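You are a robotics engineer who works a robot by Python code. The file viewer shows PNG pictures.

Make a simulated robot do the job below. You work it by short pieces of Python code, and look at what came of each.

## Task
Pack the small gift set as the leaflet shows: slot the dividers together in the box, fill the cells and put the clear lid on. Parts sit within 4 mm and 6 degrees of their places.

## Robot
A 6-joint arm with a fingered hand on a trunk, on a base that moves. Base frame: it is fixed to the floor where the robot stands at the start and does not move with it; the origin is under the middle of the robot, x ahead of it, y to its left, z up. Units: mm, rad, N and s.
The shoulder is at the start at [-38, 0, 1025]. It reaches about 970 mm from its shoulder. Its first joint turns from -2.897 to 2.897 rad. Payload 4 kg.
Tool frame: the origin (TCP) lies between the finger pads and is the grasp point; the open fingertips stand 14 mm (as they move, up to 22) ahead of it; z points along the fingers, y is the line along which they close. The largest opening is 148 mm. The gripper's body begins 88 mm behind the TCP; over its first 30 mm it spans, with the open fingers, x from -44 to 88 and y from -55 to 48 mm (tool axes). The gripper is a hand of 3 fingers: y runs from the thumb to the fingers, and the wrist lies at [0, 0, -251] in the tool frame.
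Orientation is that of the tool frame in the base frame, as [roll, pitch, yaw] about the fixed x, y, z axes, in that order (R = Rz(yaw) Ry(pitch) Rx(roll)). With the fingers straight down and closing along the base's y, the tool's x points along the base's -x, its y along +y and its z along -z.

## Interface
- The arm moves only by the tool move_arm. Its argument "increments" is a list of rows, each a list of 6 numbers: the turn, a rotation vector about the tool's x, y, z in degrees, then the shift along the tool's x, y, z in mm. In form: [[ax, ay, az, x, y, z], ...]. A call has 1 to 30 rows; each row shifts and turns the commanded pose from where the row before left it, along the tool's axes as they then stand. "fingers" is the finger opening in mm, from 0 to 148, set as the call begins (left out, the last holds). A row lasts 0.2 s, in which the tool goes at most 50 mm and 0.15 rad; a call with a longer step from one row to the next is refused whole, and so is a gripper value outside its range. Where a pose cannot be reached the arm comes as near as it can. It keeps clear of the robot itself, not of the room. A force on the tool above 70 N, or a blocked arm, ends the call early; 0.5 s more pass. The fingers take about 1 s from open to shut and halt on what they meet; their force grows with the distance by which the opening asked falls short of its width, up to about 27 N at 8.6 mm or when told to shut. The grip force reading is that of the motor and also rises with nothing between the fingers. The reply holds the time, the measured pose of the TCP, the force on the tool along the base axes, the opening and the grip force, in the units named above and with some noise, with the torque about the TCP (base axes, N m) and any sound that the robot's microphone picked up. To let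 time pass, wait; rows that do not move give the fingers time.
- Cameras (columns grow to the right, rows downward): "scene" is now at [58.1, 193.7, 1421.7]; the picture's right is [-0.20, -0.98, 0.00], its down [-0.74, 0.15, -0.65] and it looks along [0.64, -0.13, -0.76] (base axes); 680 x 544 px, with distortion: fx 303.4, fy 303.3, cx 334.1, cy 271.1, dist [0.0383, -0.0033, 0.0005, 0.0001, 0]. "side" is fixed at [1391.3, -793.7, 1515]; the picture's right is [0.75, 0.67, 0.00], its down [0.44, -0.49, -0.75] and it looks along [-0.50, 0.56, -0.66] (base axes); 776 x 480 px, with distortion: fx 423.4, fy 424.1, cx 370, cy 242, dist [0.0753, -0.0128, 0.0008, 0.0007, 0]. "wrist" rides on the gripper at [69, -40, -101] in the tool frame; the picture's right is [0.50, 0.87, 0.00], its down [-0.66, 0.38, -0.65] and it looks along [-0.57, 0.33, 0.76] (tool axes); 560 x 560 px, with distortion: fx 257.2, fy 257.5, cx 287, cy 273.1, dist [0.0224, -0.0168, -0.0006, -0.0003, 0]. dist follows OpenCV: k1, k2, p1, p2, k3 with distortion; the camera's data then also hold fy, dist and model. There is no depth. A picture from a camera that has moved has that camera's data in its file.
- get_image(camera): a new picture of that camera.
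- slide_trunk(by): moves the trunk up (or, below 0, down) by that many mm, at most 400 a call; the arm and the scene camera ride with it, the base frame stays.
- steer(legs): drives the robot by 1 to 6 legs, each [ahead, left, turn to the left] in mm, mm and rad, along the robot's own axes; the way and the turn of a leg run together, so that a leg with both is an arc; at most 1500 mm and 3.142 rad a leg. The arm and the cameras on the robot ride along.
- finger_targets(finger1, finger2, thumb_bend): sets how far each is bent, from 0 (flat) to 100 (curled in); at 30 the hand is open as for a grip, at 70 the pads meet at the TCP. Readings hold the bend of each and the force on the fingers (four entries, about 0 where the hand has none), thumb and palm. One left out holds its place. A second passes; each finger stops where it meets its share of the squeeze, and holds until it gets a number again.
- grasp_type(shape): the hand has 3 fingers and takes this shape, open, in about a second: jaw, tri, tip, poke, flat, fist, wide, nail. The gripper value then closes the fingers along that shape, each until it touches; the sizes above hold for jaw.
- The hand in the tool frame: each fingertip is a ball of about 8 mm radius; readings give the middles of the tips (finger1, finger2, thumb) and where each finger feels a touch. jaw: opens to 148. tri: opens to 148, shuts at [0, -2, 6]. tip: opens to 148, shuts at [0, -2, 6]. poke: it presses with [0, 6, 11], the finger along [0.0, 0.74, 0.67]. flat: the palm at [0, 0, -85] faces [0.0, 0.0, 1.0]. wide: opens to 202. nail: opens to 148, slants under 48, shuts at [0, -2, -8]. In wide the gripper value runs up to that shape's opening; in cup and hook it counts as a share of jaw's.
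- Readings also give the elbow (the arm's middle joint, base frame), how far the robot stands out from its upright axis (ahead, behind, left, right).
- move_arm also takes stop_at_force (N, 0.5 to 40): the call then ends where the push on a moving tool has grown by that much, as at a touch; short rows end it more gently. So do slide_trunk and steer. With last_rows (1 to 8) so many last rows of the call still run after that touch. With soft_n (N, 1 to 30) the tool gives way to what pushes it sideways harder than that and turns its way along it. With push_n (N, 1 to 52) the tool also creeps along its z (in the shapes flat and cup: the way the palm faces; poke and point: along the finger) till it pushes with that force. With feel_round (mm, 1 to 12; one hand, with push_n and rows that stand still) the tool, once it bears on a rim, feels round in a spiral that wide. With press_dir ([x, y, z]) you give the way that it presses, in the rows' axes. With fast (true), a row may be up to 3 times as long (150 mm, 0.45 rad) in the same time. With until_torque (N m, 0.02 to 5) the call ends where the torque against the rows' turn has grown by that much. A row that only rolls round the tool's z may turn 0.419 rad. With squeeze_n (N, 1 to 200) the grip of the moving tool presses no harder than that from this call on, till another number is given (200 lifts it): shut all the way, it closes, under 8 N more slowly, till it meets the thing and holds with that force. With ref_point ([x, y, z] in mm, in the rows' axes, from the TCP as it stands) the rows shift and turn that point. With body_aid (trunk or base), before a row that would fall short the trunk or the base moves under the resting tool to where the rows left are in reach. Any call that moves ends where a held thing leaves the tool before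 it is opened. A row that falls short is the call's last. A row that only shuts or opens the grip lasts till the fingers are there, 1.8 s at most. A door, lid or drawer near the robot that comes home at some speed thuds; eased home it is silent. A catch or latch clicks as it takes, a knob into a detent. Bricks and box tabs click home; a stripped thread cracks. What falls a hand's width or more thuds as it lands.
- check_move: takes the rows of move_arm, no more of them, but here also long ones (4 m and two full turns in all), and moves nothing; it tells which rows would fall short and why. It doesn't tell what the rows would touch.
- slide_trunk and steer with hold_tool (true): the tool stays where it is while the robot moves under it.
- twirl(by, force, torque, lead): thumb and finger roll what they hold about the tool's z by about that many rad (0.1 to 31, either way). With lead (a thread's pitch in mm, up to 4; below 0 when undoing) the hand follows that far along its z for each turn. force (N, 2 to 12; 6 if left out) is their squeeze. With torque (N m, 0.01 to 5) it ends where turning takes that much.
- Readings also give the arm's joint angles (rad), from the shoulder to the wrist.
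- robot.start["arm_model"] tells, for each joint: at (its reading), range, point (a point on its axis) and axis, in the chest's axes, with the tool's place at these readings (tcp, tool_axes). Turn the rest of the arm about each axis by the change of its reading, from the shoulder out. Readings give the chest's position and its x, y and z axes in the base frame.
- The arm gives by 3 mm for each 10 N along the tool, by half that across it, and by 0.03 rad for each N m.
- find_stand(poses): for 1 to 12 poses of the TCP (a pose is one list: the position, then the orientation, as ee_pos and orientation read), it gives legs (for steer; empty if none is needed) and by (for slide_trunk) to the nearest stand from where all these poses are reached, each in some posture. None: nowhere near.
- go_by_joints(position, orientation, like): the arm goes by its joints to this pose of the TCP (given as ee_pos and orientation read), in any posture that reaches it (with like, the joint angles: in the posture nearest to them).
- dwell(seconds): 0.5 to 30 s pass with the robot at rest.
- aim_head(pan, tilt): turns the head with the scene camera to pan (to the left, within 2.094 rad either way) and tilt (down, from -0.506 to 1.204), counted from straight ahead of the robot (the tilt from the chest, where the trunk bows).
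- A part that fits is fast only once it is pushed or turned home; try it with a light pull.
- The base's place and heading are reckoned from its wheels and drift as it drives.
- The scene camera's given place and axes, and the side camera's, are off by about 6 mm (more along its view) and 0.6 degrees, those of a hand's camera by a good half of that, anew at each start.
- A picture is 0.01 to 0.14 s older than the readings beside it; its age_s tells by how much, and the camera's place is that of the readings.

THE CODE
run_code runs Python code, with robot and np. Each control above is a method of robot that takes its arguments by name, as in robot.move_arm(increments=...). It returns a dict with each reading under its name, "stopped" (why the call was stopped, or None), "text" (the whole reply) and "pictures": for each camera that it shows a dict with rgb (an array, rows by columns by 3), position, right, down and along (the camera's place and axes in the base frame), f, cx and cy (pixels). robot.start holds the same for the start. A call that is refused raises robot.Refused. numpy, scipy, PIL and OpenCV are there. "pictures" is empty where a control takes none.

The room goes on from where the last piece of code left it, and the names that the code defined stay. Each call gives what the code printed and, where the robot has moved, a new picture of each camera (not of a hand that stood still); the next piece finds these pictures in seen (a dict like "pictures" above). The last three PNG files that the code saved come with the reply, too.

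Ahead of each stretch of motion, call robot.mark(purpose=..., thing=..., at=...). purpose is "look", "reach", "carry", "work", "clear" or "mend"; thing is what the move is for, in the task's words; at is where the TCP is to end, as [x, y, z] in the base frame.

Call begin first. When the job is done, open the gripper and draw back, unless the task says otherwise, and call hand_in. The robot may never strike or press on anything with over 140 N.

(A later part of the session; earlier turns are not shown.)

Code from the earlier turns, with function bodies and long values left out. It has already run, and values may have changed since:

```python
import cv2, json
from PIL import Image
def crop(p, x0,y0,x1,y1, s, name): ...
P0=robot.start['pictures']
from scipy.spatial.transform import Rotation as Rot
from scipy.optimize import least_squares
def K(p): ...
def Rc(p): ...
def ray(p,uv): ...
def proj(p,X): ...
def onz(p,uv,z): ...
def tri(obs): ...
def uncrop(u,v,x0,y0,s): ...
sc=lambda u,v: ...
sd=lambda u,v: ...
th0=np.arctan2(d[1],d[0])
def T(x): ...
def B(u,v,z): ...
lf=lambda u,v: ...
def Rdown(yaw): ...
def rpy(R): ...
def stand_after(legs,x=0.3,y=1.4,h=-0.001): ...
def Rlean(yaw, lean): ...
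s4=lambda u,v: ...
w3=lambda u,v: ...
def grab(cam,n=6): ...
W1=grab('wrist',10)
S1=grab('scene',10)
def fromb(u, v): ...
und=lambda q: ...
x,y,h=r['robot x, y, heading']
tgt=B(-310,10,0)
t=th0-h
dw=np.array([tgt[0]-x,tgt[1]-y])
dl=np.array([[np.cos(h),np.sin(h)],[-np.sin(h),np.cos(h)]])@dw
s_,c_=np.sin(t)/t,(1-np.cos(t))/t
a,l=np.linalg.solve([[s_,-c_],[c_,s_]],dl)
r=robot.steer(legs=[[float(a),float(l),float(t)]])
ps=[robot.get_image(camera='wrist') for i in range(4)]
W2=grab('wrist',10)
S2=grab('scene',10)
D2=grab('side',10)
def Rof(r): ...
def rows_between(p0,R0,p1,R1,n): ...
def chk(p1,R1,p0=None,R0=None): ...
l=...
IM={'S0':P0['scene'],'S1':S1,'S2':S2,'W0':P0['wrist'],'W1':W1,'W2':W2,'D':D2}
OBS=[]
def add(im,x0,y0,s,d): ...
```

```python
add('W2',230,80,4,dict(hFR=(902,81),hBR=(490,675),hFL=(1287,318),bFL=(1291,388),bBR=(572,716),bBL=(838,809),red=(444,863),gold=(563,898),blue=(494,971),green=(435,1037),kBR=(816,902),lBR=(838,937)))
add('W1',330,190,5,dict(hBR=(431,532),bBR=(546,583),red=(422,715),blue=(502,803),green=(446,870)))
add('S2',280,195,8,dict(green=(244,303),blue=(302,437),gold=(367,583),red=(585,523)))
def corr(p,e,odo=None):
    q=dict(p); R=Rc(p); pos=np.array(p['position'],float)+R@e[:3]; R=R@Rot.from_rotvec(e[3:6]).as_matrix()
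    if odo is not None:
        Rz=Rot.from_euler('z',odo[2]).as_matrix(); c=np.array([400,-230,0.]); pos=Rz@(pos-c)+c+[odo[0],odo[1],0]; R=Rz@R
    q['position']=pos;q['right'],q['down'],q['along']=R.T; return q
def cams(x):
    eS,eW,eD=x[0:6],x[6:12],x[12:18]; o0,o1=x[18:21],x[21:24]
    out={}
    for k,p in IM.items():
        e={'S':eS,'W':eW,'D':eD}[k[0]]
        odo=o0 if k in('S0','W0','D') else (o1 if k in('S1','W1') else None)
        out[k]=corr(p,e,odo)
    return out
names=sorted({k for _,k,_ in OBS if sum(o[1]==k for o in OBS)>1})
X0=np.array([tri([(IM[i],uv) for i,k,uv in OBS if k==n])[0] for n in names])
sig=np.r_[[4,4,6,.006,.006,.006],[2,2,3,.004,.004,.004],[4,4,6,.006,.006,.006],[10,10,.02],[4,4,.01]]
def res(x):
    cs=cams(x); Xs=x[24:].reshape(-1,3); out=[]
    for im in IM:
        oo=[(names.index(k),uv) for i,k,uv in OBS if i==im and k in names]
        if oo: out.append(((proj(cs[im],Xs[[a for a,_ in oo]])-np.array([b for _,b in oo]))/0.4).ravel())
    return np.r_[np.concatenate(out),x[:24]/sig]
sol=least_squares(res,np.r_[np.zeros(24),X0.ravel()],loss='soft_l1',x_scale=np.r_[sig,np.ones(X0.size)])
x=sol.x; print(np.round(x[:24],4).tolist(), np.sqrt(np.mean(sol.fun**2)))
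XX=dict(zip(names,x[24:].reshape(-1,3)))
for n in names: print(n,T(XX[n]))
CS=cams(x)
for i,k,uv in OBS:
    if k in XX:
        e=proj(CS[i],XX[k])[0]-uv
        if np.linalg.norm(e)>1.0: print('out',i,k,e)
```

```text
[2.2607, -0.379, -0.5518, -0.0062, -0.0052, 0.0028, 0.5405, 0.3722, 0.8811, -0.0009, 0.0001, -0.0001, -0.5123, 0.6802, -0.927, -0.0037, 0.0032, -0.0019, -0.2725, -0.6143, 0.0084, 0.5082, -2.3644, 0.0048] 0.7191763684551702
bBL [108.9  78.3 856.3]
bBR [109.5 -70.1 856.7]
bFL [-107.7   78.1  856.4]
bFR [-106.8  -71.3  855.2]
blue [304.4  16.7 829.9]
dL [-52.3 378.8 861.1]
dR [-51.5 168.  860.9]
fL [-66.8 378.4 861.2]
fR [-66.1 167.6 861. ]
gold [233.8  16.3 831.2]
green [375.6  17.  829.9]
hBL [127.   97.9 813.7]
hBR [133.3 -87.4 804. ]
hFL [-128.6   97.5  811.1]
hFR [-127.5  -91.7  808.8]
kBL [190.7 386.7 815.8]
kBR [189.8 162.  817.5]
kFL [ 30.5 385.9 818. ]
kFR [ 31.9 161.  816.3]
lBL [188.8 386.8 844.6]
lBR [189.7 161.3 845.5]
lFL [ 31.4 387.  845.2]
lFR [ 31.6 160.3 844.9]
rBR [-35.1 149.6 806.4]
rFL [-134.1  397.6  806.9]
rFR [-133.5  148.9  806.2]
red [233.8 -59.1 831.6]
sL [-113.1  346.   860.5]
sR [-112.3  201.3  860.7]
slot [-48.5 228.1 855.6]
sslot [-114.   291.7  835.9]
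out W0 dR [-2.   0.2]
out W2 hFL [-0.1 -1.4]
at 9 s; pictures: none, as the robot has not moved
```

```python
from scipy.spatial.transform import Slerp
# bench frame anew: origin at the box middle
C0=np.mean([XX[k] for k in ['bFL','bFR','bBR','bBL']],0); d=XX['bBR']+XX['bBL']-XX['bFL']-XX['bFR']; th0=np.arctan2(d[1],d[0])
U=np.array([np.cos(th0),np.sin(th0),0]);V=np.array([-U[1],U[0],0]); Z=np.array([0,0,1.]); print(C0,np.degrees(th0))
RT=np.array([U,V,Z]).T
def RY(deg,lean=0,roll=0): return Rot.from_rotvec(U*np.radians(roll)).as_matrix()@Rot.from_rotvec(-V*np.radians(lean)).as_matrix()@Rdown(th0+np.radians(deg))
CMD={'p':np.array(r['ee_pos'],float),'R':Rof(r)}
def plan(wps,step=40.,rstep=0.13,blend=35.,ease=True):
    ps=[CMD['p']]+[np.array(w[0],float) for w in wps]; Rs=[CMD['R']]+[w[1] for w in wps]
    L=[max(np.linalg.norm(ps[i+1]-ps[i])/step,np.linalg.norm(Rot.from_matrix(Rs[i].T@Rs[i+1]).as_rotvec())/rstep,1e-6) for i in range(len(wps))]
    s=np.r_[0,np.cumsum(L)]; sl=Slerp(s,Rot.from_matrix(Rs)); ps=np.array(ps)
    lin=lambda t: np.array([np.interp(t,s,ps[:,k]) for k in range(3)])
    def pos(t):
        for i in range(1,len(s)-1):
            a=min(blend/max(np.linalg.norm(ps[i]-ps[i-1]),1e-6),.5)*L[i-1]; b=min(blend/max(np.linalg.norm(ps[i+1]-ps[i]),1e-6),.5)*L[i]
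            if s[i]-a<t<s[i]+b:
                w=(t-s[i]+a)/(a+b); return (1-w)**2*lin(s[i]-a)+2*w*(1-w)*ps[i]+w*w*lin(s[i]+b)
        return lin(t)
    n=int(np.ceil(s[-1]+(1.2 if ease and s[-1]>1 else 0)-1e-9)); n=max(n,1); w=np.ones(n)
    if ease and n>2: w[0]=.45;w[-1]=.35
    ts=np.minimum(np.cumsum(w)/w.sum()*s[-1],s[-1])
    rows=[];p=CMD['p'];R=CMD['R']
    for t in ts:
        p1=pos(t);R1=sl(t).as_matrix()
        rows.append([float(a) for a in np.r_[np.degrees(Rot.from_matrix(R.T@R1).as_rotvec()),R.T@(p1-p)]]);p,R=p1,R1
    return rows,p,R
def show(r):
    R=RT.T@Rof(r); 
    print('t',r['t'],'tcp',T(r['ee_pos']),'err',RT.T@(np.array(r['ee_pos'])-CMD['p']),'rot err',np.round(np.degrees(RT.T@Rot.from_matrix(Rof(r)@CMD['R'].T).as_rotvec()),2).tolist(),'F',RT.T@np.array(r['ft_force']),'M',np.round(RT.T@np.array(r['ft_torque']),2).tolist(),'w',r['width'],'grip',r['finger_force'],r['finger forces'],'tips',r['fingertips'],'j',r['joint angles'],'stopped',r['stopped'])
    known=('t:','ee_pos','orientation','ft_force','ft_torque','width','finger_force','shape','bend','finger forces','fingertips','joint angles','elbow','trunk travel','robot x','stands out','chest','head pan','stops so far')
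    for l in r['text'].split('\n'):
        if not l.startswith(known): print('   >',l)
def move(wps,step=40.,rstep=.13,blend=35.,ease=True,pre=0,post=0,**kw):
    global r
    rows,p,R=plan(wps,step,rstep,blend,ease) if wps else ([],CMD['p'],CMD['R'])
    rows=[[0.]*6]*pre+rows+[[0.]*6]*post
    r=robot.move_arm(increments=rows,**kw)
    CMD['p'],CMD['R']=p,R
    show(r)
    if r['stopped'] or 'push_n' in kw or 'soft_n' in kw: CMD['p'],CMD['R']=np.array(r['ee_pos'],float),Rof(r)
    return r
def mark(purpose,thing,p): robot.mark(purpose=purpose,thing=thing,at=[float(a) for a in p])
def check(wps,**k): return robot.check_move(increments=plan(wps,**k)[0])['text']
print({k:T(XX[k]) for k in ['dL','dR','sL','sR','slot','sslot']})
wp=[(B(-45,10,1010),RY(-55))]
print(check(wp))
mark('reach','long divider',B(-53,269,855))
move(wp,fingers=148)
W3=grab('wrist',6); S3=grab('scene',4)
```

```text
[711.4 -59.4 856.1] 24.679477684685217
{'dL': array([-52.1, 375.2, 861.1]), 'dR': array([-52. , 164.4, 860.9]), 'sL': array([-113. ,  342.6,  860.5]), 'sR': array([-112.6,  197.9,  860.7]), 'slot': array([-48.8, 224.5, 855.6]), 'sslot': array([-114.1,  288.4,  835.9])}
every row is in reach
fingertips at the last pose, as now bent (base frame): [[625.0, 3.0, 1005.0], [748.0, -69.0, 1005.0], [625.0, -139.0, 1005.0]]
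t 11.1 tcp [ -45.5   11.8 1008.1] err [-0.5  1.8 -1.9] rot err [-0.1, 0.25, -0.02] F [-0.9 -0.1 -0.2] M [-0.01, 0.02, 0.01] w 147.9 grip 0.0 [0.0, 0.0, 0.0, 0.0, 0.0, 0.0] tips [[70.7, 41.3, 5.5], [-70.7, 41.6, 5.9], [0.0, -81.9, 5.8]] j [-0.267, -0.229, 0.0, 2.142, -0.059, 1.049, -0.456] stopped None
   > joints allow a turn about the tool's z of: [3.316, -2.443]
at 11 s; pictures: scene, wrist, side
```

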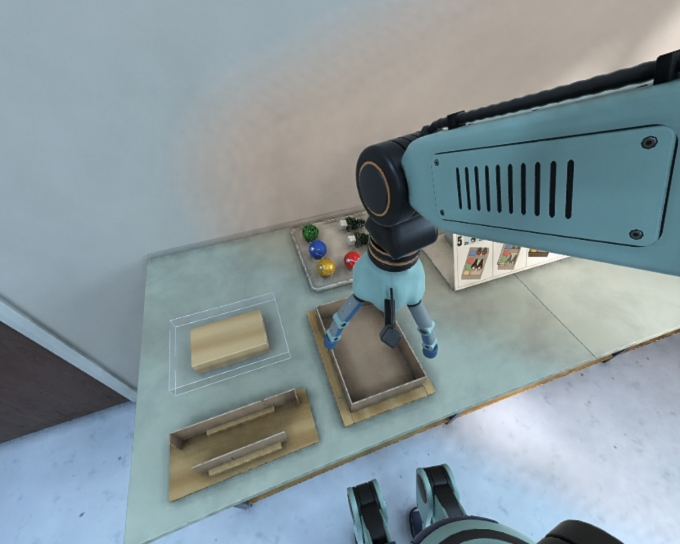

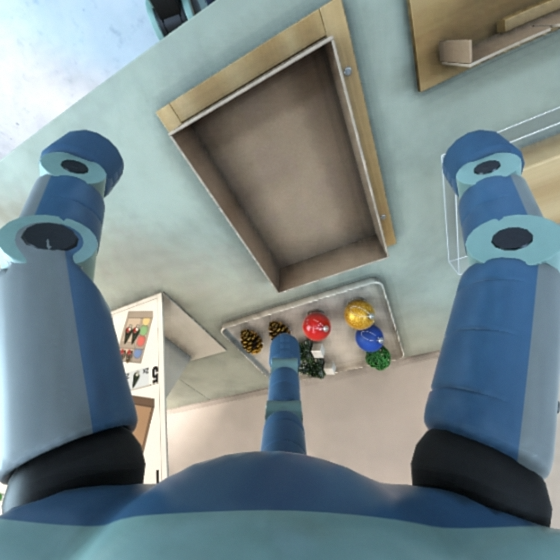

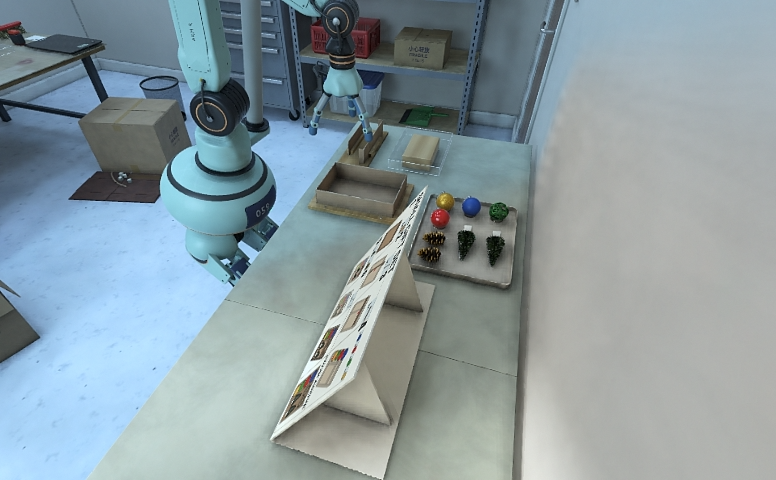

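```python
crop(W3,140,0,420,300,4,'a.png')
wp=[(B(-54,268,925),RY(-90))]
print(check(wp))
move(wp,fingers=40,post=1)
W4=grab('wrist',6); S4=grab('scene',4)
crop(W4,0,0,560,560,2,'b.png')
```

```text
every row is in reach
fingertips at the last pose, as now bent (base frame): [[558.0, 244.0, 920.0], [617.0, 115.0, 920.0], [476.0, 128.0, 920.0]]
t 13.3 tcp [-55.  268.7 926.1] err [-1.   0.7  1.1] rot err [0.0, -0.03, 0.08] F [-1.  -0.2  0.6] M [-0.01, -0.02, 0.0] w 38.5 grip 0.1 [0.0, 0.0, 0.0, 0.2, 0.0, 0.0] tips [[16.6, 9.3, 3.0], [-16.4, 8.9, 3.3], [-0.2, -26.0, 4.1]] j [-0.916, 0.185, 0.0, 1.969, -0.197, 0.881, 0.897] stopped None
   > joints allow a turn about the tool's z of: [2.094, -3.84]
at 13 s; pictures: scene, wrist, side, a.png, b.png
```

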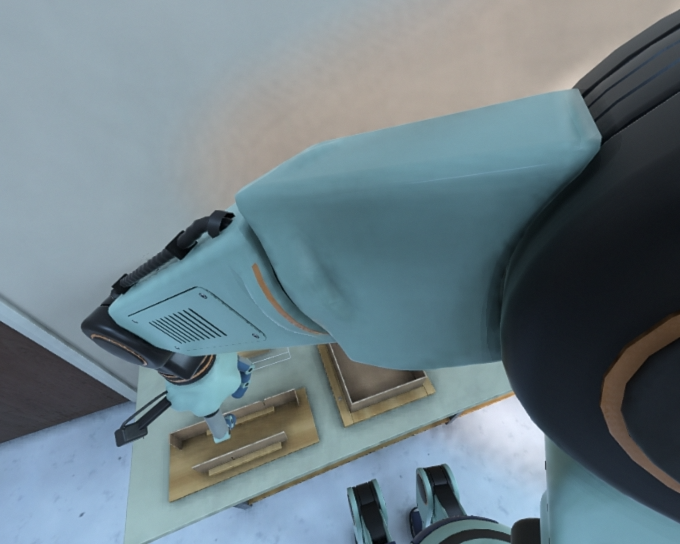

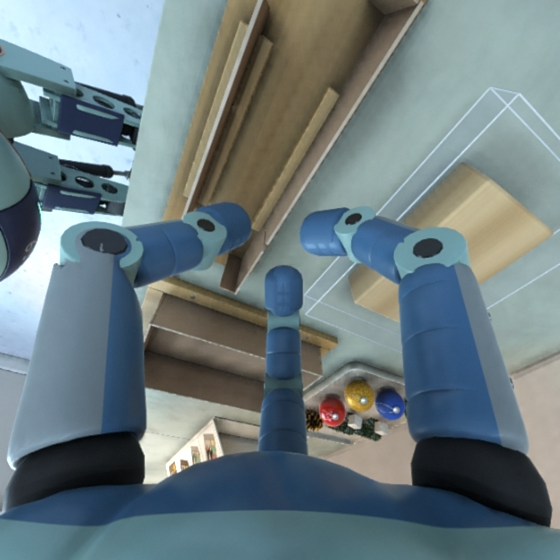

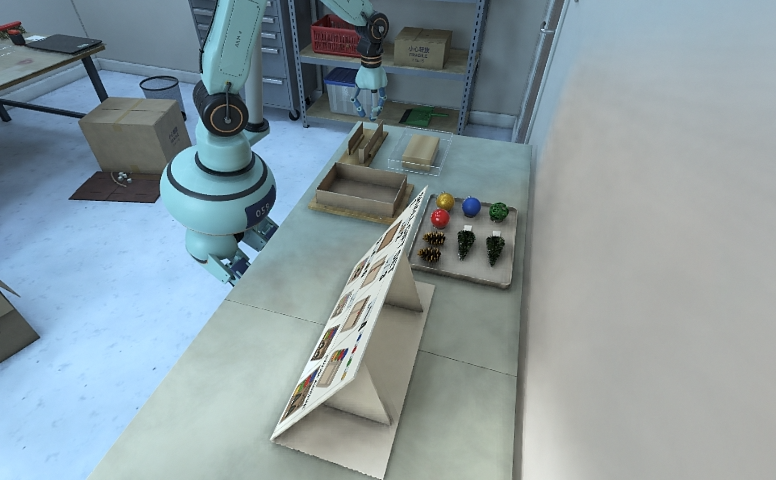

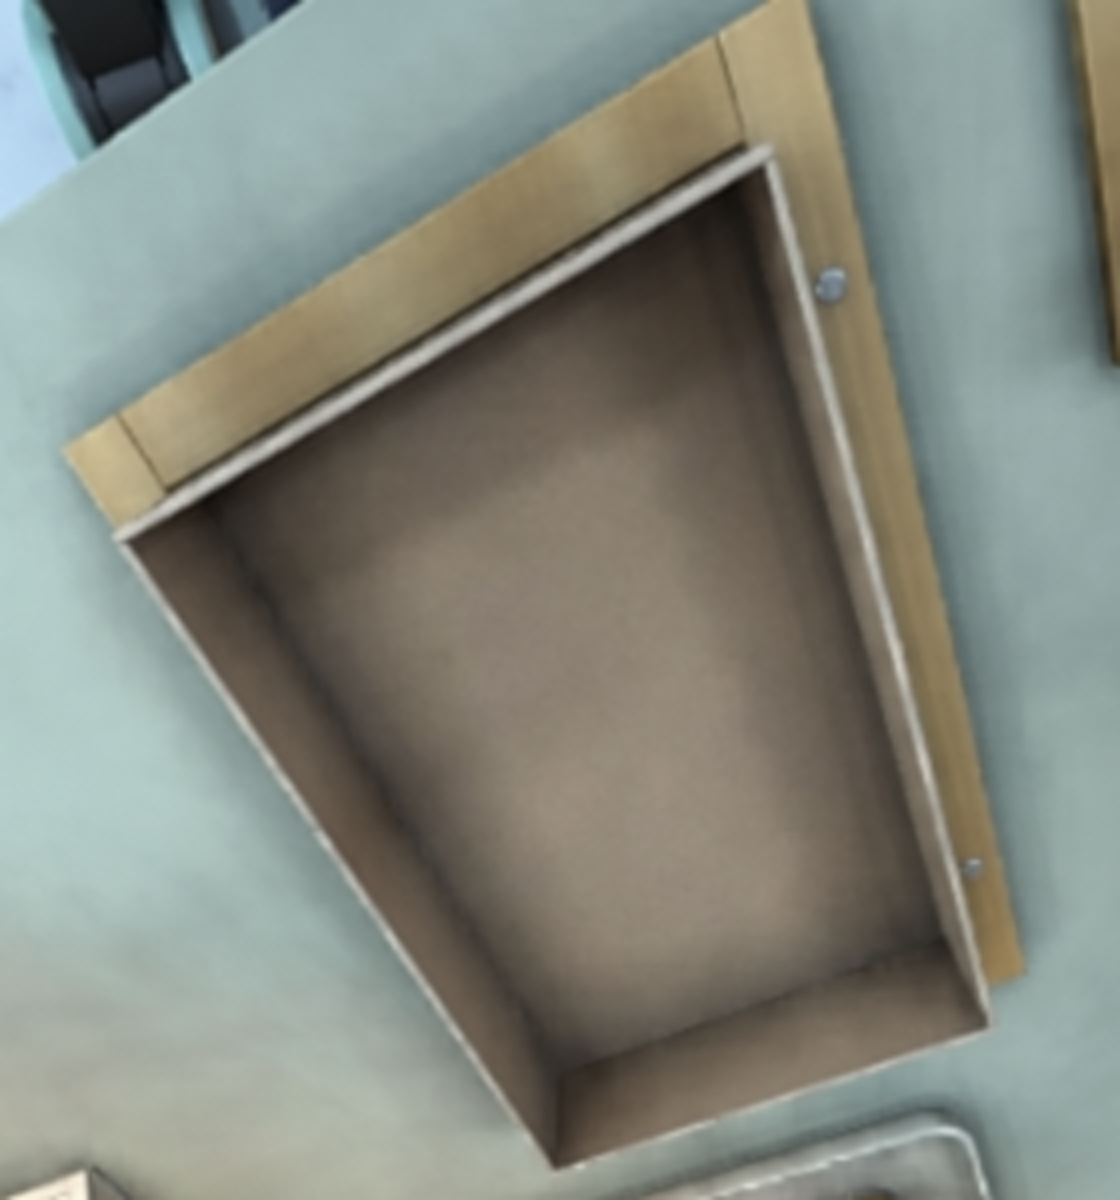

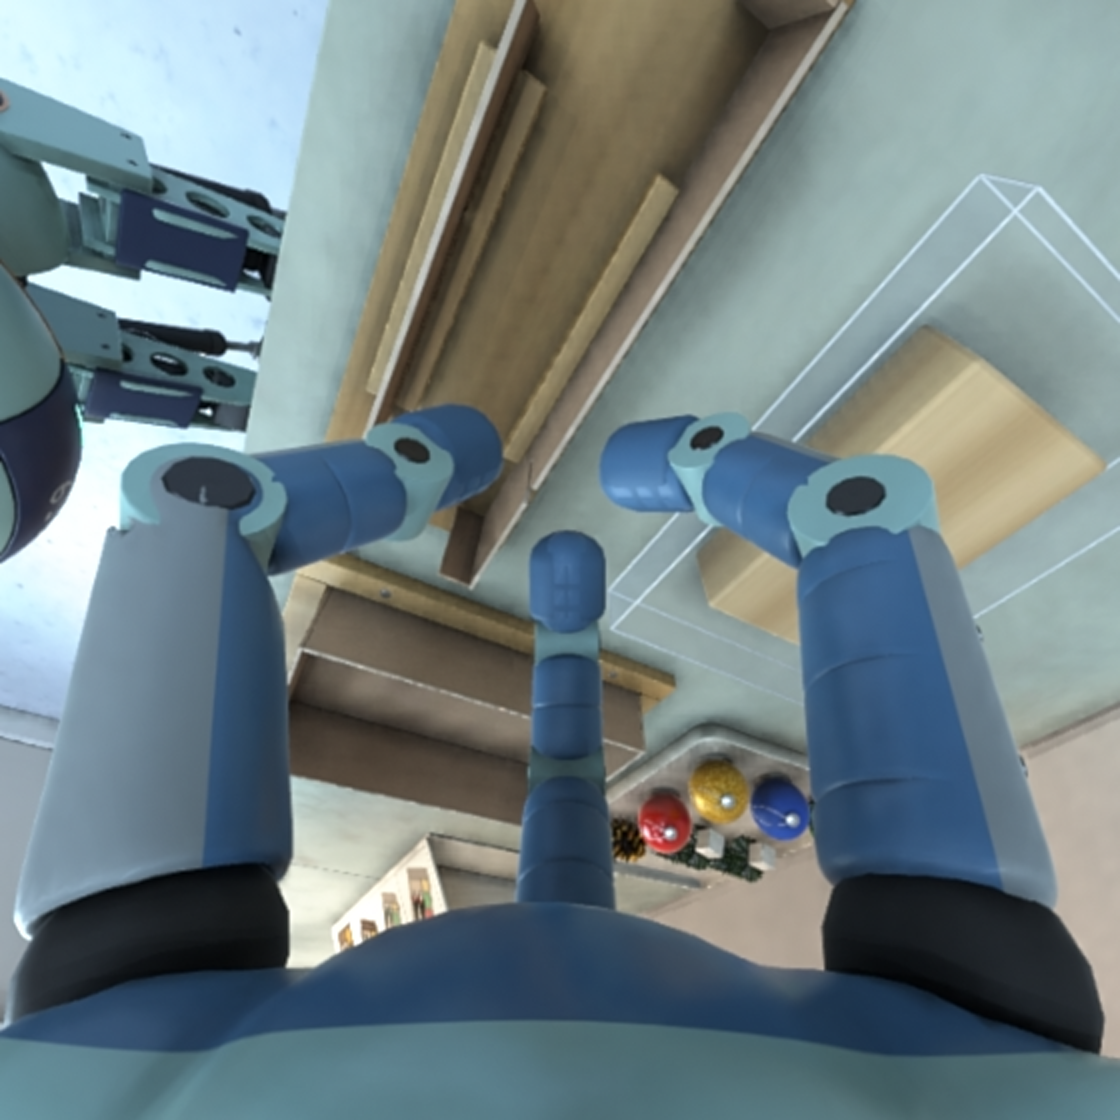

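```python
def toolcam(p,r):
    R=Rof(r); q=dict(p); q['position']=R.T@(np.array(p['position'])-np.array(r['ee_pos']))
    for k in('right','down','along'): q[k]=R.T@np.array(p[k])
    return q
WT=toolcam(W4,r); print(WT['position'],np.round(Rc(WT),4).tolist())
print(proj(WT,r['fingertips']))
def onplane(p,uv,n,d):
    o,v=ray(p,uv); return o+v*(d-o@n)/(v@n)
e1=np.array([np.cos(np.pi/6),np.sin(np.pi/6),0]); n1=np.array([.5,-np.cos(np.pi/6),0])
for nm,uv in [('open PIP',(513,239)),('open DIP',(487,167)),('40 PIP',(428,247)),('40 DIP',(353,219))]:
    q=onplane(WT,uv,n1,9.); print('f1',nm,round(q@e1,1),round(q[2],1))
for nm,uv in [('open PIP',(50,237)),('open DIP',(74,166)),('40 PIP',(103,241)),('40 DIP',(205,225))]:
    q=onplane(WT,uv,np.array([1.,0,0]),9.); print('th',nm,round(-q[1],1),round(q[2],1))
print(r['bend'])
crop(W4,170,170,380,380,5,'a.png')
crop(W4,220,0,560,200,4,'b.png')
crop(W3,390,0,560,290,4,'c.png')
```

```text
[ 69.5 -39.6 -99.1] [[0.4999, -0.6531, -0.5688], [0.8661, 0.3768, 0.3285], [-0.0002, -0.6569, 0.754]]
[[320.2 243.5]
 [285.2 285.9]
 [238.2 236.8]]
f1 open PIP 71.5 -44.3
f1 open DIP 83.5 -10.0
f1 40 PIP 54.5 -35.7
f1 40 DIP 37.4 -3.6
th open PIP 72.9 -44.5
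th open DIP 85.4 -11.8
th 40 PIP 63.4 -39.2
th 40 DIP 41.3 -11.7
[65.0, 65.0, 58.0]
at 13 s; pictures: a.png, b.png, c.png
```

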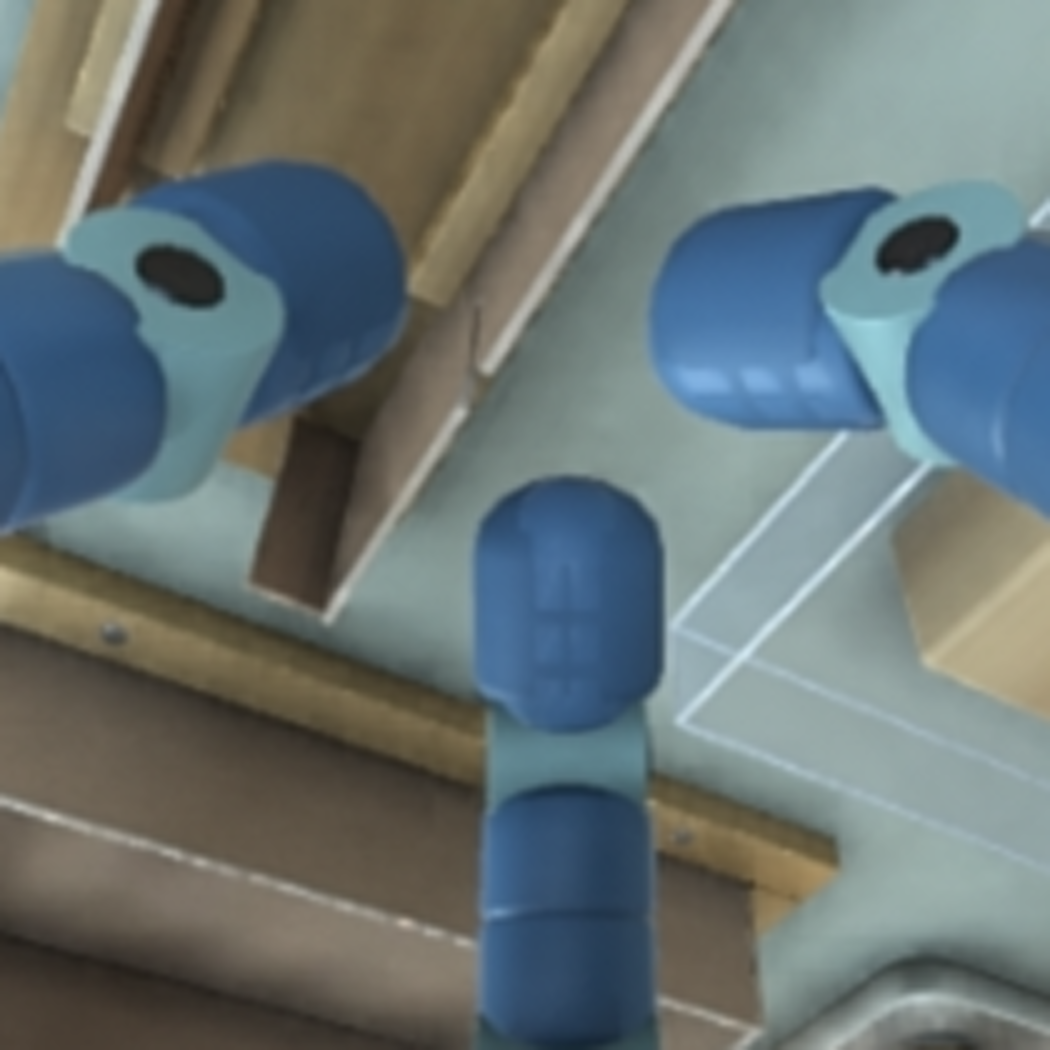

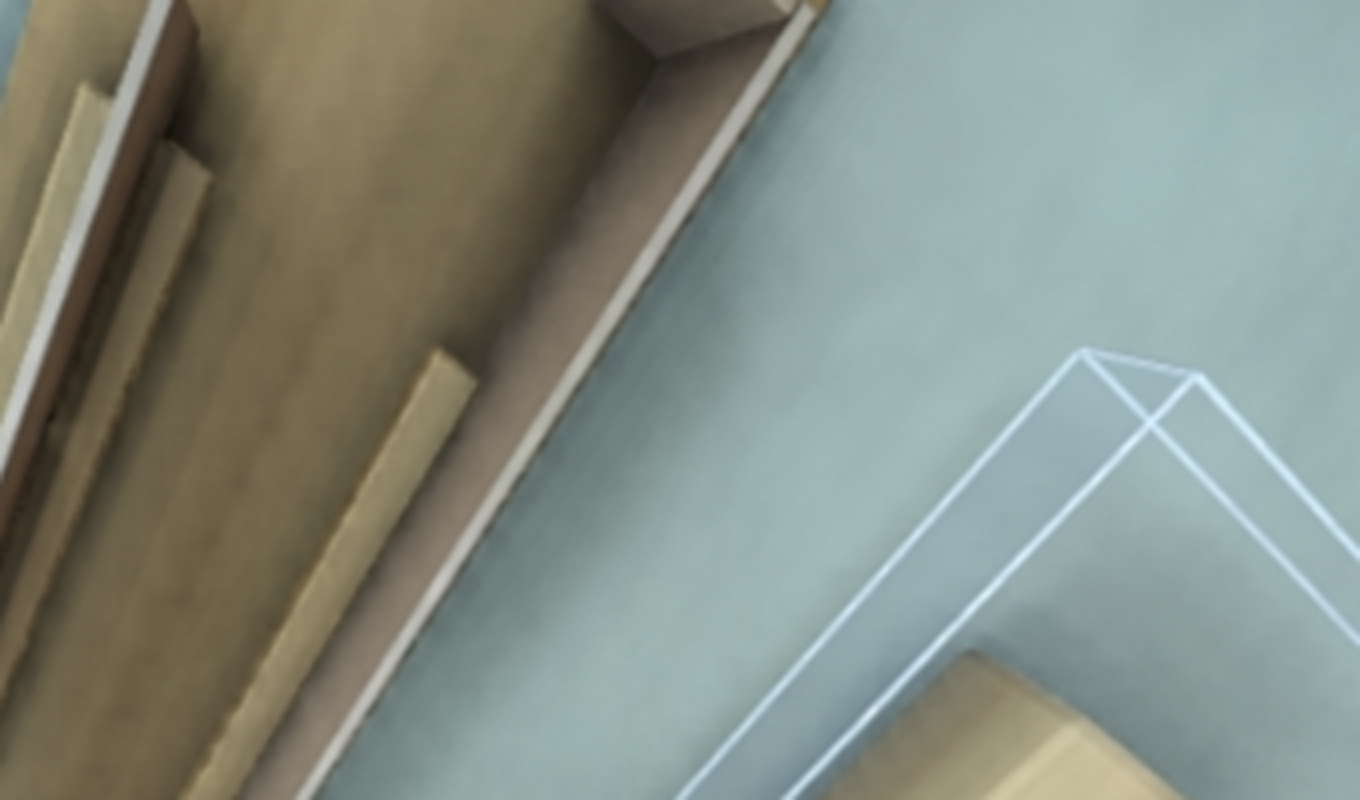

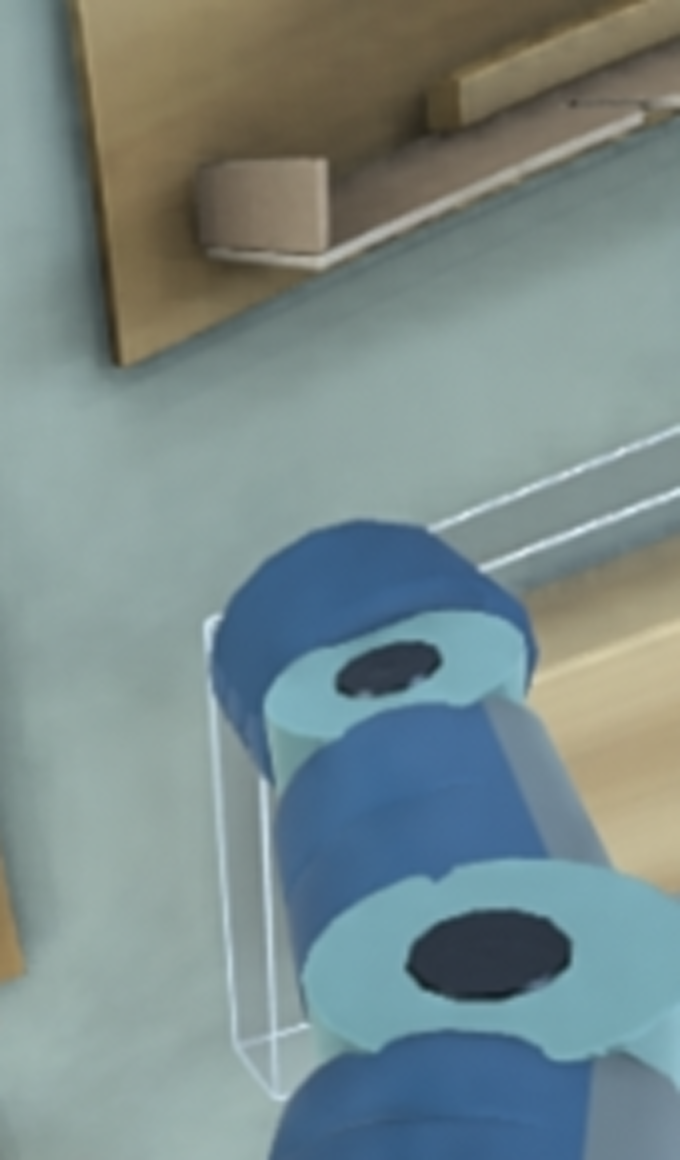

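```python
IM['W3']=W3; IM['W4']=W4
add('W3',140,0,4,dict(bFR=(123,539),bFL=(765,155),bBL=(988,1023),bBR=(555,1166),hFR=(66,452),hBL=(1026,972),flBR=(560,1075),flBL=(945,940)))
add('W3',390,0,4,dict(dR=(321,263),rBR=(121,365),kFR=(207,621),kBR=(237,1047),lBR=(276,1099),dRb=(208,253)))
add('W4',170,170,5,dict(dR=(328,620),slotR=(466,408),slotL=(486,372),kFR=(675,627),lFR=(679,722),bBL=(757,1033),hBL=(838,868),dRb=(361,440)))
add('W4',220,0,4,dict(dL=(808,8),kFL=(1083,351),lFL=(1198,375)))
add('W4',0,0,2,dict(bFL=(302,651),red=(664,823),gold=(718,791),blue=(779,809)))
add('W3',0,0,1,dict(red=(316.5,325.5),gold=(359.5,314.5),blue=(369,337)))
add('W2',230,80,4,dict(flBL=(797,742)))
add('S2',150,270,4,dict(flBR=(905,127),flBL=(692,192)))
add('S1',180,200,5,dict(flBL=(280,700),flBR=(550,540)))
OBS=[o for o in OBS if not (o[0]=='W0' and o[1]=='dR')]
def bundle(verbose=True):
    global XX,CS,EW,ES,ED,names
    names=sorted({k for _,k,_ in OBS if sum(o[1]==k for o in OBS)>1})
    X0=np.array([tri([(IM[i],uv) for i,k,uv in OBS if k==n])[0] for n in names])
    ims=list(IM); ni=len(ims)
    sg=np.r_[sig,np.tile([.4,.4,.4,.001,.001,.001],ni)]; N=len(sg)
    def cams2(x):
        cs=cams(x); return {k:corr(cs[k],x[24+6*i:30+6*i]) for i,k in enumerate(ims)}
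    idx={im:([names.index(k) for i,k,uv in OBS if i==im and k in names],np.array([uv for i,k,uv in OBS if i==im and k in names])) for im in ims}
    def res(x):
        cs=cams2(x); Xs=x[N:].reshape(-1,3)
        return np.r_[np.concatenate([((proj(cs[im],Xs[a])-b)/0.35).ravel() for im,(a,b) in idx.items() if len(a)]),x[:N]/sg]
    sol=least_squares(res,np.r_[np.zeros(N),X0.ravel()],loss='soft_l1',x_scale=np.r_[sg,np.ones(X0.size)],max_nfev=30)
    x=sol.x; XX=dict(zip(names,x[N:].reshape(-1,3))); CS=cams2(x); ES,EW,ED=x[:6],x[6:12],x[12:18]
    if verbose:
        print(np.round(x[:24],4).tolist(), np.sqrt(np.mean(sol.fun**2)))
        for n in names: print(n,T(XX[n]),end='; ')
        print()
        for i,k,uv in OBS:
            if k in XX:
                e=proj(CS[i],XX[k])[0]-uv
                if np.linalg.norm(e)>1.0: print('out',i,k,e)
    return x
x=bundle()
print(np.round(x[24:24+6*len(IM)].reshape(-1,6)*[1,1,1,1000,1000,1000],1))
```

```text
[-0.6898, -1.6784, 1.5362, -0.0074, -0.0043, 0.0033, 0.8462, 1.657, 4.846, -0.0013, 0.0008, -0.0006, -0.985, -0.1148, 1.2594, -0.0053, 0.0068, -0.0026, -2.0661, -0.5547, 0.0075, -0.366, -2.0118, 0.0045] 1.003081221433531
bBL [110.1  75.3 854.9]; bBR [110.2 -72.9 854.9]; bFL [-106.1   76.   854.5]; bFR [-106.1  -73.5  853.6]; blue [305.   13.1 829.3]; dL [-48.2 377.9 858.3]; dR [-48.3 165.8 858.4]; dRb [-47.5 167.3 806.6]; fL [-63.5 377.2 858.4]; fR [-63.8 165.8 858.8]; flBL [106.9  72.1 809.5]; flBR [ 98.5 -66.5 820.5]; gold [234.8  13.4 829.8]; green [376.3  13.4 828.6]; hBL [129.5  95.7 811.5]; hBR [133.  -91.6 805.1]; hFL [-126.9   95.8  808.9]; hFR [-126.1  -94.1  807.6]; kBL [193.8 383.9 813.9]; kBR [191.6 158.6 815.9]; kFL [ 33.7 384.5 815. ]; kFR [ 33.8 158.6 814.2]; lBL [192.  384.1 842.6]; lBR [191.4 158.  844.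 ]; lFL [ 34.3 384.9 842.5]; lFR [ 33.7 158.  842.5]; rBR [-32.7 147.8 803.6]; rFL [-131.1  396.4  805.1]; rFR [-131.6  147.3  803.8]; red [234.4 -62.  830.1]; sL [-110.1  344.6  858.1]; sR [-109.9  199.8  858.1]; slot [-46.  226.3 853.3]; sslot [-111.4  290.4  833.5]; 
out S0 dL [-1.   0.3]
out W0 hFR [-0.2  1. ]
out W2 hFL [-0.1 -1.4]
out W3 flBL [-1.4  0.1]
out W4 dRb [2.  0.3]
out W4 bFL [-0.4 -1.3]
out S2 flBL [-3.7  0.7]
out S1 flBL [-1.1 -0.6]
[[-0.2 -0.1 -0.1  0.2 -1.   0.3]
 [ 0.1  0.1 -0.1  0.1  0.3 -0.4]
 [ 0.1  0.   0.2 -0.4  0.4  0.3]
 [-0.1  0.  -0.2  0.2 -0.2 -0.4]
 [-0.   0.2 -0.  -0.8 -0.2  0.5]
 [ 0.2 -0.2  0.   0.5  0.4 -0.8]
 [-0.  -0.   0.  -0.1  0.1 -0.1]
 [ 0.3  0.2  0.1 -0.7  0.2  0.1]
 [-0.2 -0.1  0.1  0.6 -0.1  0.4]]
at 13 s; pictures: none, as the robot has not moved
```

```python
mark('reach','long divider',B(-45,271.5,850))
move([(B(-44.5,271.5,850),RY(-90))],step=25,fingers=50,post=1,stop_at_force=None) if False else move([(B(-44.5,271.5,850),RY(-90))],step=25,fingers=50,post=2)
W5=grab('wrist',4)
crop(W5,100,0,500,400,3,'a.png')
```

```text
t 14.8 tcp [-43.6 273.1 850.1] err [0.9 1.6 0.1] rot err [0.0, -0.03, 0.08] F [-0.2 -0.  -0.6] M [-0.0, 0.02, -0.02] w 48.7 grip 0.1 [0.1, 0.0, 0.1, 0.0, 0.0, 0.0] tips [[27.8, 16.4, 5.1], [-27.7, 16.4, 5.8], [-0.3, -32.9, 5.9]] j [-0.883, 0.332, 0.0, 2.002, -0.23, 0.7, 0.915] stopped None
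   > mean force: [0.35, -0.44, -0.25]
   > joints allow a turn about the tool's z of: [2.094, -3.84]
at 15 s; pictures: scene, wrist, side, a.png
```

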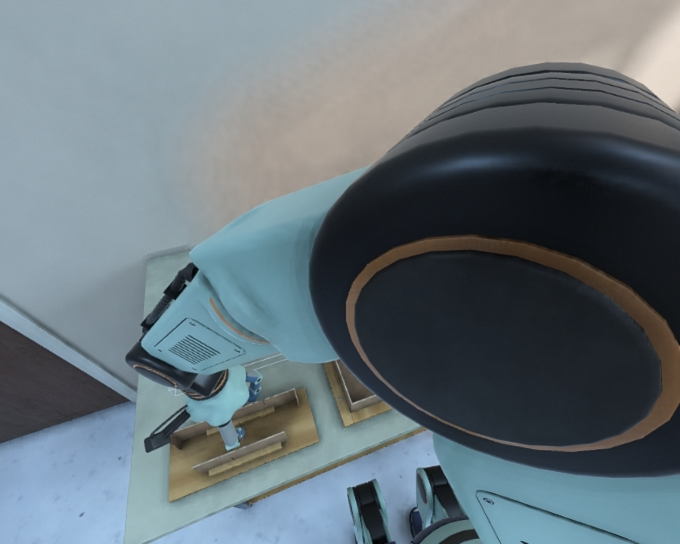

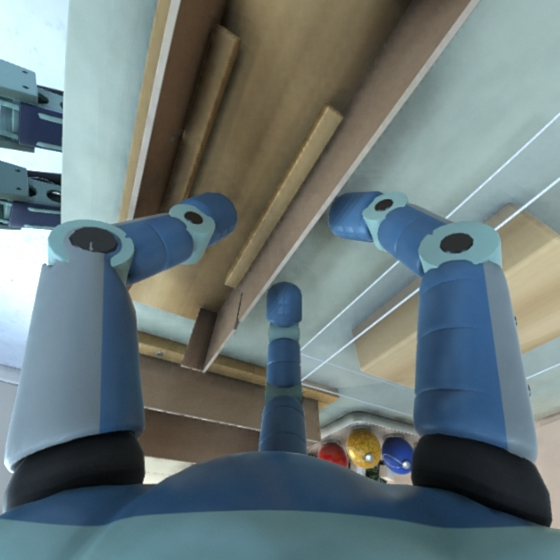

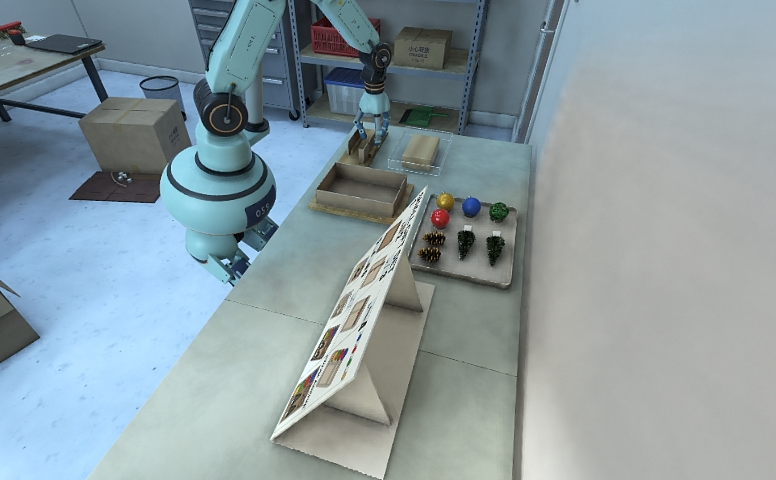

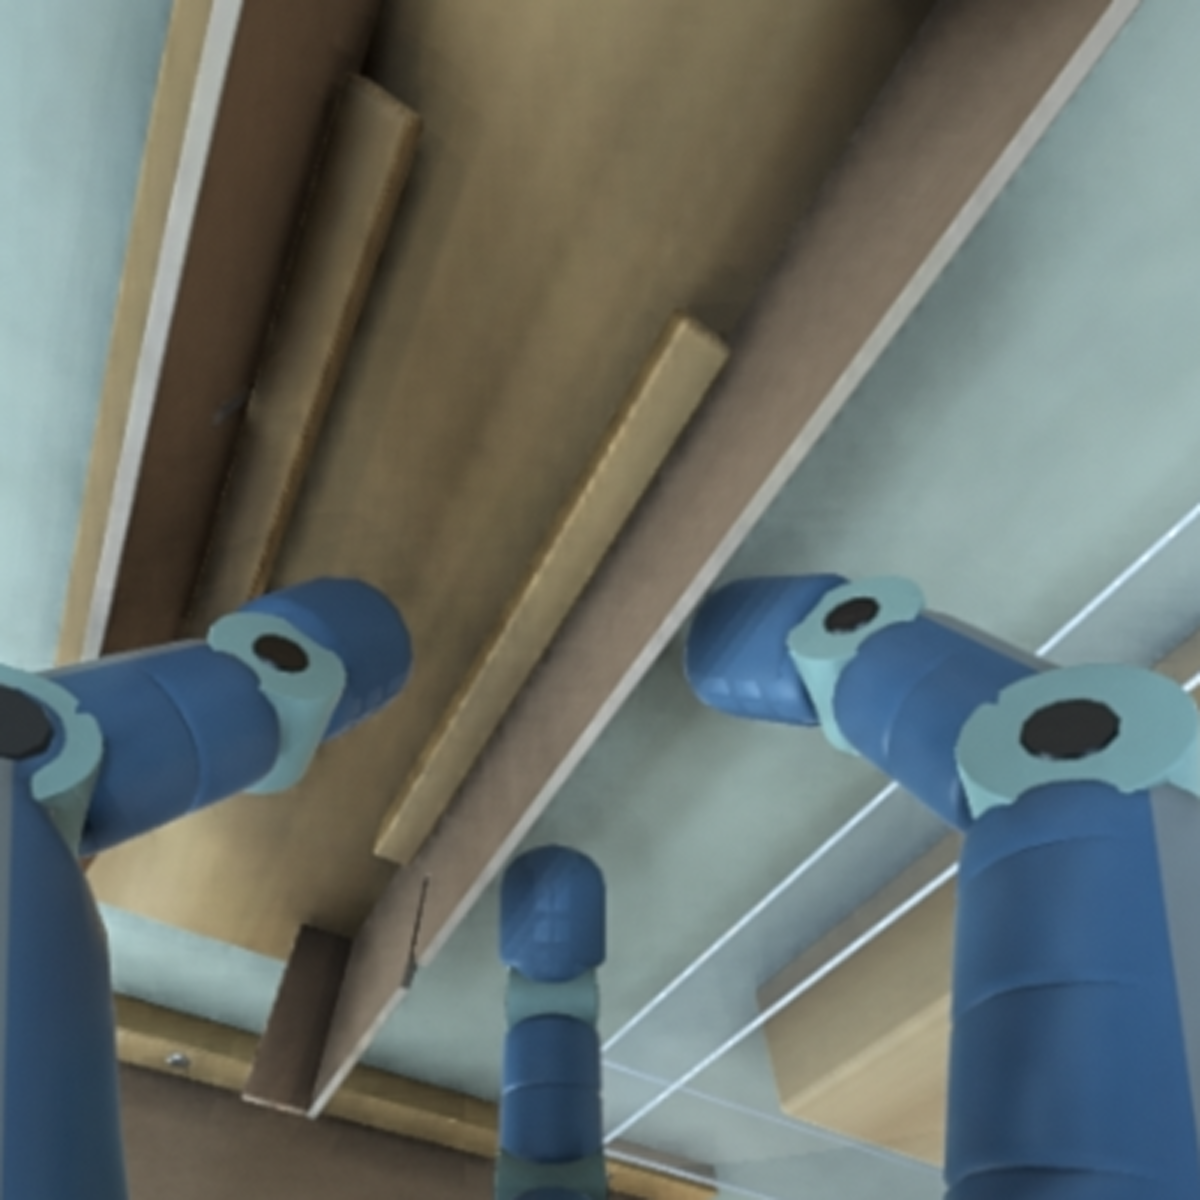

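```python
IM['W5']=W5
add('W5',100,0,3,dict(dR=(313,1115),slotR=(406,986),slotL=(419,966),fR=(244,1100),slotB=(427,878),railL=(683,312),railR=(374,852)))
add('W4',170,170,5,dict(fR=(250,582),slotB=(478,300),railR=(412,294)))
add('W4',220,0,4,dict(railL=(439,347)))
add('W3',390,0,4,dict(slotR=(642,118),slotB=(570,103)))
OBS=[o for o in OBS if not o[1].startswith('fl') and o[1]!='dRb']
x=bundle()
c=CS['W5']
for q in [(1128,0),(800,457),(523,827)]: print(T(onz(c,uncrop(*q,100,0,3),XX['dR'][2])))
print([ (k,T(v)) for k,v in [('a',onz(c,uncrop(889,325,100,0,3),XX['dR'][2])),('b',onz(c,uncrop(902,334,100,0,3),XX['dR'][2]))]])
for q in [(225,0),(152,380),(97,640)]: print('short',T(onz(c,uncrop(*q,100,0,3),XX['dR'][2])))
```

```text
[0.6446, -5.7446, -0.8498, -0.0085, -0.0048, 0.0012, -1.3923, 5.622, 2.4252, 0.0001, 0.0036, -0.0015, 0.4125, -1.4019, 1.0315, -0.0033, 0.0056, -0.0041, -1.4775, -1.5476, 0.0078, 0.2529, -1.9415, 0.005] 0.8182085815080931
bBL [109.7  73.9 859.7]; bBR [110.3 -73.9 859.6]; bFL [-106.    74.2  859.6]; bFR [-105.7  -75.   858.4]; blue [304.3  12.4 834. ]; dL [-49.3 375.6 863.6]; dR [-48.6 164.  863.2]; fL [-64.5 374.9 863.9]; fR [-64.  164.3 863.8]; gold [234.2  12.5 834.6]; green [375.3  12.8 833.3]; hBL [128.9  94.5 816.4]; hBR [133.7 -91.9 808.8]; hFL [-127.    93.9  814.1]; hFR [-125.6  -95.6  812.4]; kBL [191.9 382.  819.4]; kBR [190.7 157.3 820.9]; kFL [ 32.6 382.5 820.2]; kFR [ 33.2 157.1 819.3]; lBL [190.3 382.3 847.8]; lBR [190.6 156.8 848.8]; lFL [ 33.1 383.  847.6]; lFR [ 33.1 156.4 847.5]; rBR [-33.1 146.1 808.8]; rFL [-131.9  393.9  810.5]; rFR [-131.8  145.3  809.1]; railL [-55.3 329.4 799.3]; railR [-58.5 207.7 821.2]; red [234.  -62.8 834.8]; sL [-110.8  342.4  863.4]; sR [-110.2  197.8  863.3]; slot [-45.7 224.8 856.6]; slotB [-49.8 222.9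 838.1]; slotL [-49.4 227.4 864.4]; slotR [-48.7 219.2 863.3]; sslot [-111.6  288.6  837.5]; 
out W2 hFL [-0.1 -1.4]
out W4 fR [-0.3  1.9]
out W4 railR [-1.2 -0.1]
[-48.8 368.7 863.2]
[-48.1 328.4 863.2]
[-48.7 265.7 863.2]
[('a', array([-48.9, 342.1, 863.2])), ('b', array([-47.2, 342.2, 863.2]))]
short [-111.4  331.5  863.2]
short [-110.7  300.4  863.2]
short [-110.7  266.4  863.2]
at 15 s; pictures: none, as the robot has not moved
```

```python
RW=np.array([[0.5,np.sqrt(3)/2,0],[0,0,0],[0,0,0.]]); 
WT5=toolcam(W5,r); print(WT5['position'],np.round(Rc(WT5),4).tolist())
def overlay(p,x0,y0,x1,y1,s,items,name):
    c=cv2.resize(p['rgb'][y0:y1,x0:x1],None,fx=s,fy=s,interpolation=cv2.INTER_CUBIC).copy()
    f=lambda uv:((np.array(uv)-[x0,y0]+.5)*s-.5)
    for kind,uv,col in items:
        q=f(uv)
        if kind=='line': cv2.polylines(c,[np.round(q*8).astype(np.int32)],False,col,1,cv2.LINE_AA,3)
        else:
            for a in np.atleast_2d(q): cv2.circle(c,tuple(np.round(a*8).astype(int).tolist()),20,col,-1,cv2.LINE_AA,3)
    Image.fromarray(c).save(name)
def sph(p,X,rad):
    X=np.array(X,float); d=X-p['position']; L=np.linalg.norm(d); d/=L; a=np.cross(d,[1,.3,.2]);a/=np.linalg.norm(a);b=np.cross(d,a)
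    t=np.linspace(0,2*np.pi,60)[:,None]; k=rad/np.sqrt(1-(rad/L)**2)
    return proj(p,X+k*(np.cos(t)*a+np.sin(t)*b))
def seg(p,a,b,n=30): return proj(p,np.linspace(np.array(a,float),np.array(b,float),n))
WT=dict(WT5); WT['position']=np.array([69.3,-40,-100.7])
tips=[[27.9,16.2,5.5],[-27.9,16.2,5.5],[0,-32.7,5.8]]
it=[]
for e,col in [(np.zeros(6),(255,255,0)),(EW,(255,0,0)),(np.array([0.8462,1.657,4.846,-0.0013,0.0008,-0.0006]),(0,255,0))]:
    c=corr(WT,e); it+=[('line',sph(c,t,8),col) for t in tips]+[('pt',proj(c,tips),col)]
overlay(W5,170,170,410,350,6,it,'a.png')
it=[]
tips0=[[70.9,41.2,5.7],[-70.9,41.2,5.7],[0,-81.9,5.8]]
for e,col in [(np.zeros(6),(255,255,0)),(EW,(255,0,0)),(np.array([0.8462,1.657,4.846,-0.0013,0.0008,-0.0006]),(0,255,0))]:
    c=corr(WT,e); it+=[('line',sph(c,t,8),col) for t in tips0]+[('pt',proj(c,tips0),col)]
overlay(W1,0,110,560,430,3,it,'b.png')
```

```text
[  70.4  -41.1 -101.6] [[0.5003, -0.6535, -0.568], [0.8659, 0.3779, 0.3278], [0.0004, -0.6558, 0.7549]]
at 15 s; pictures: a.png, b.png
```

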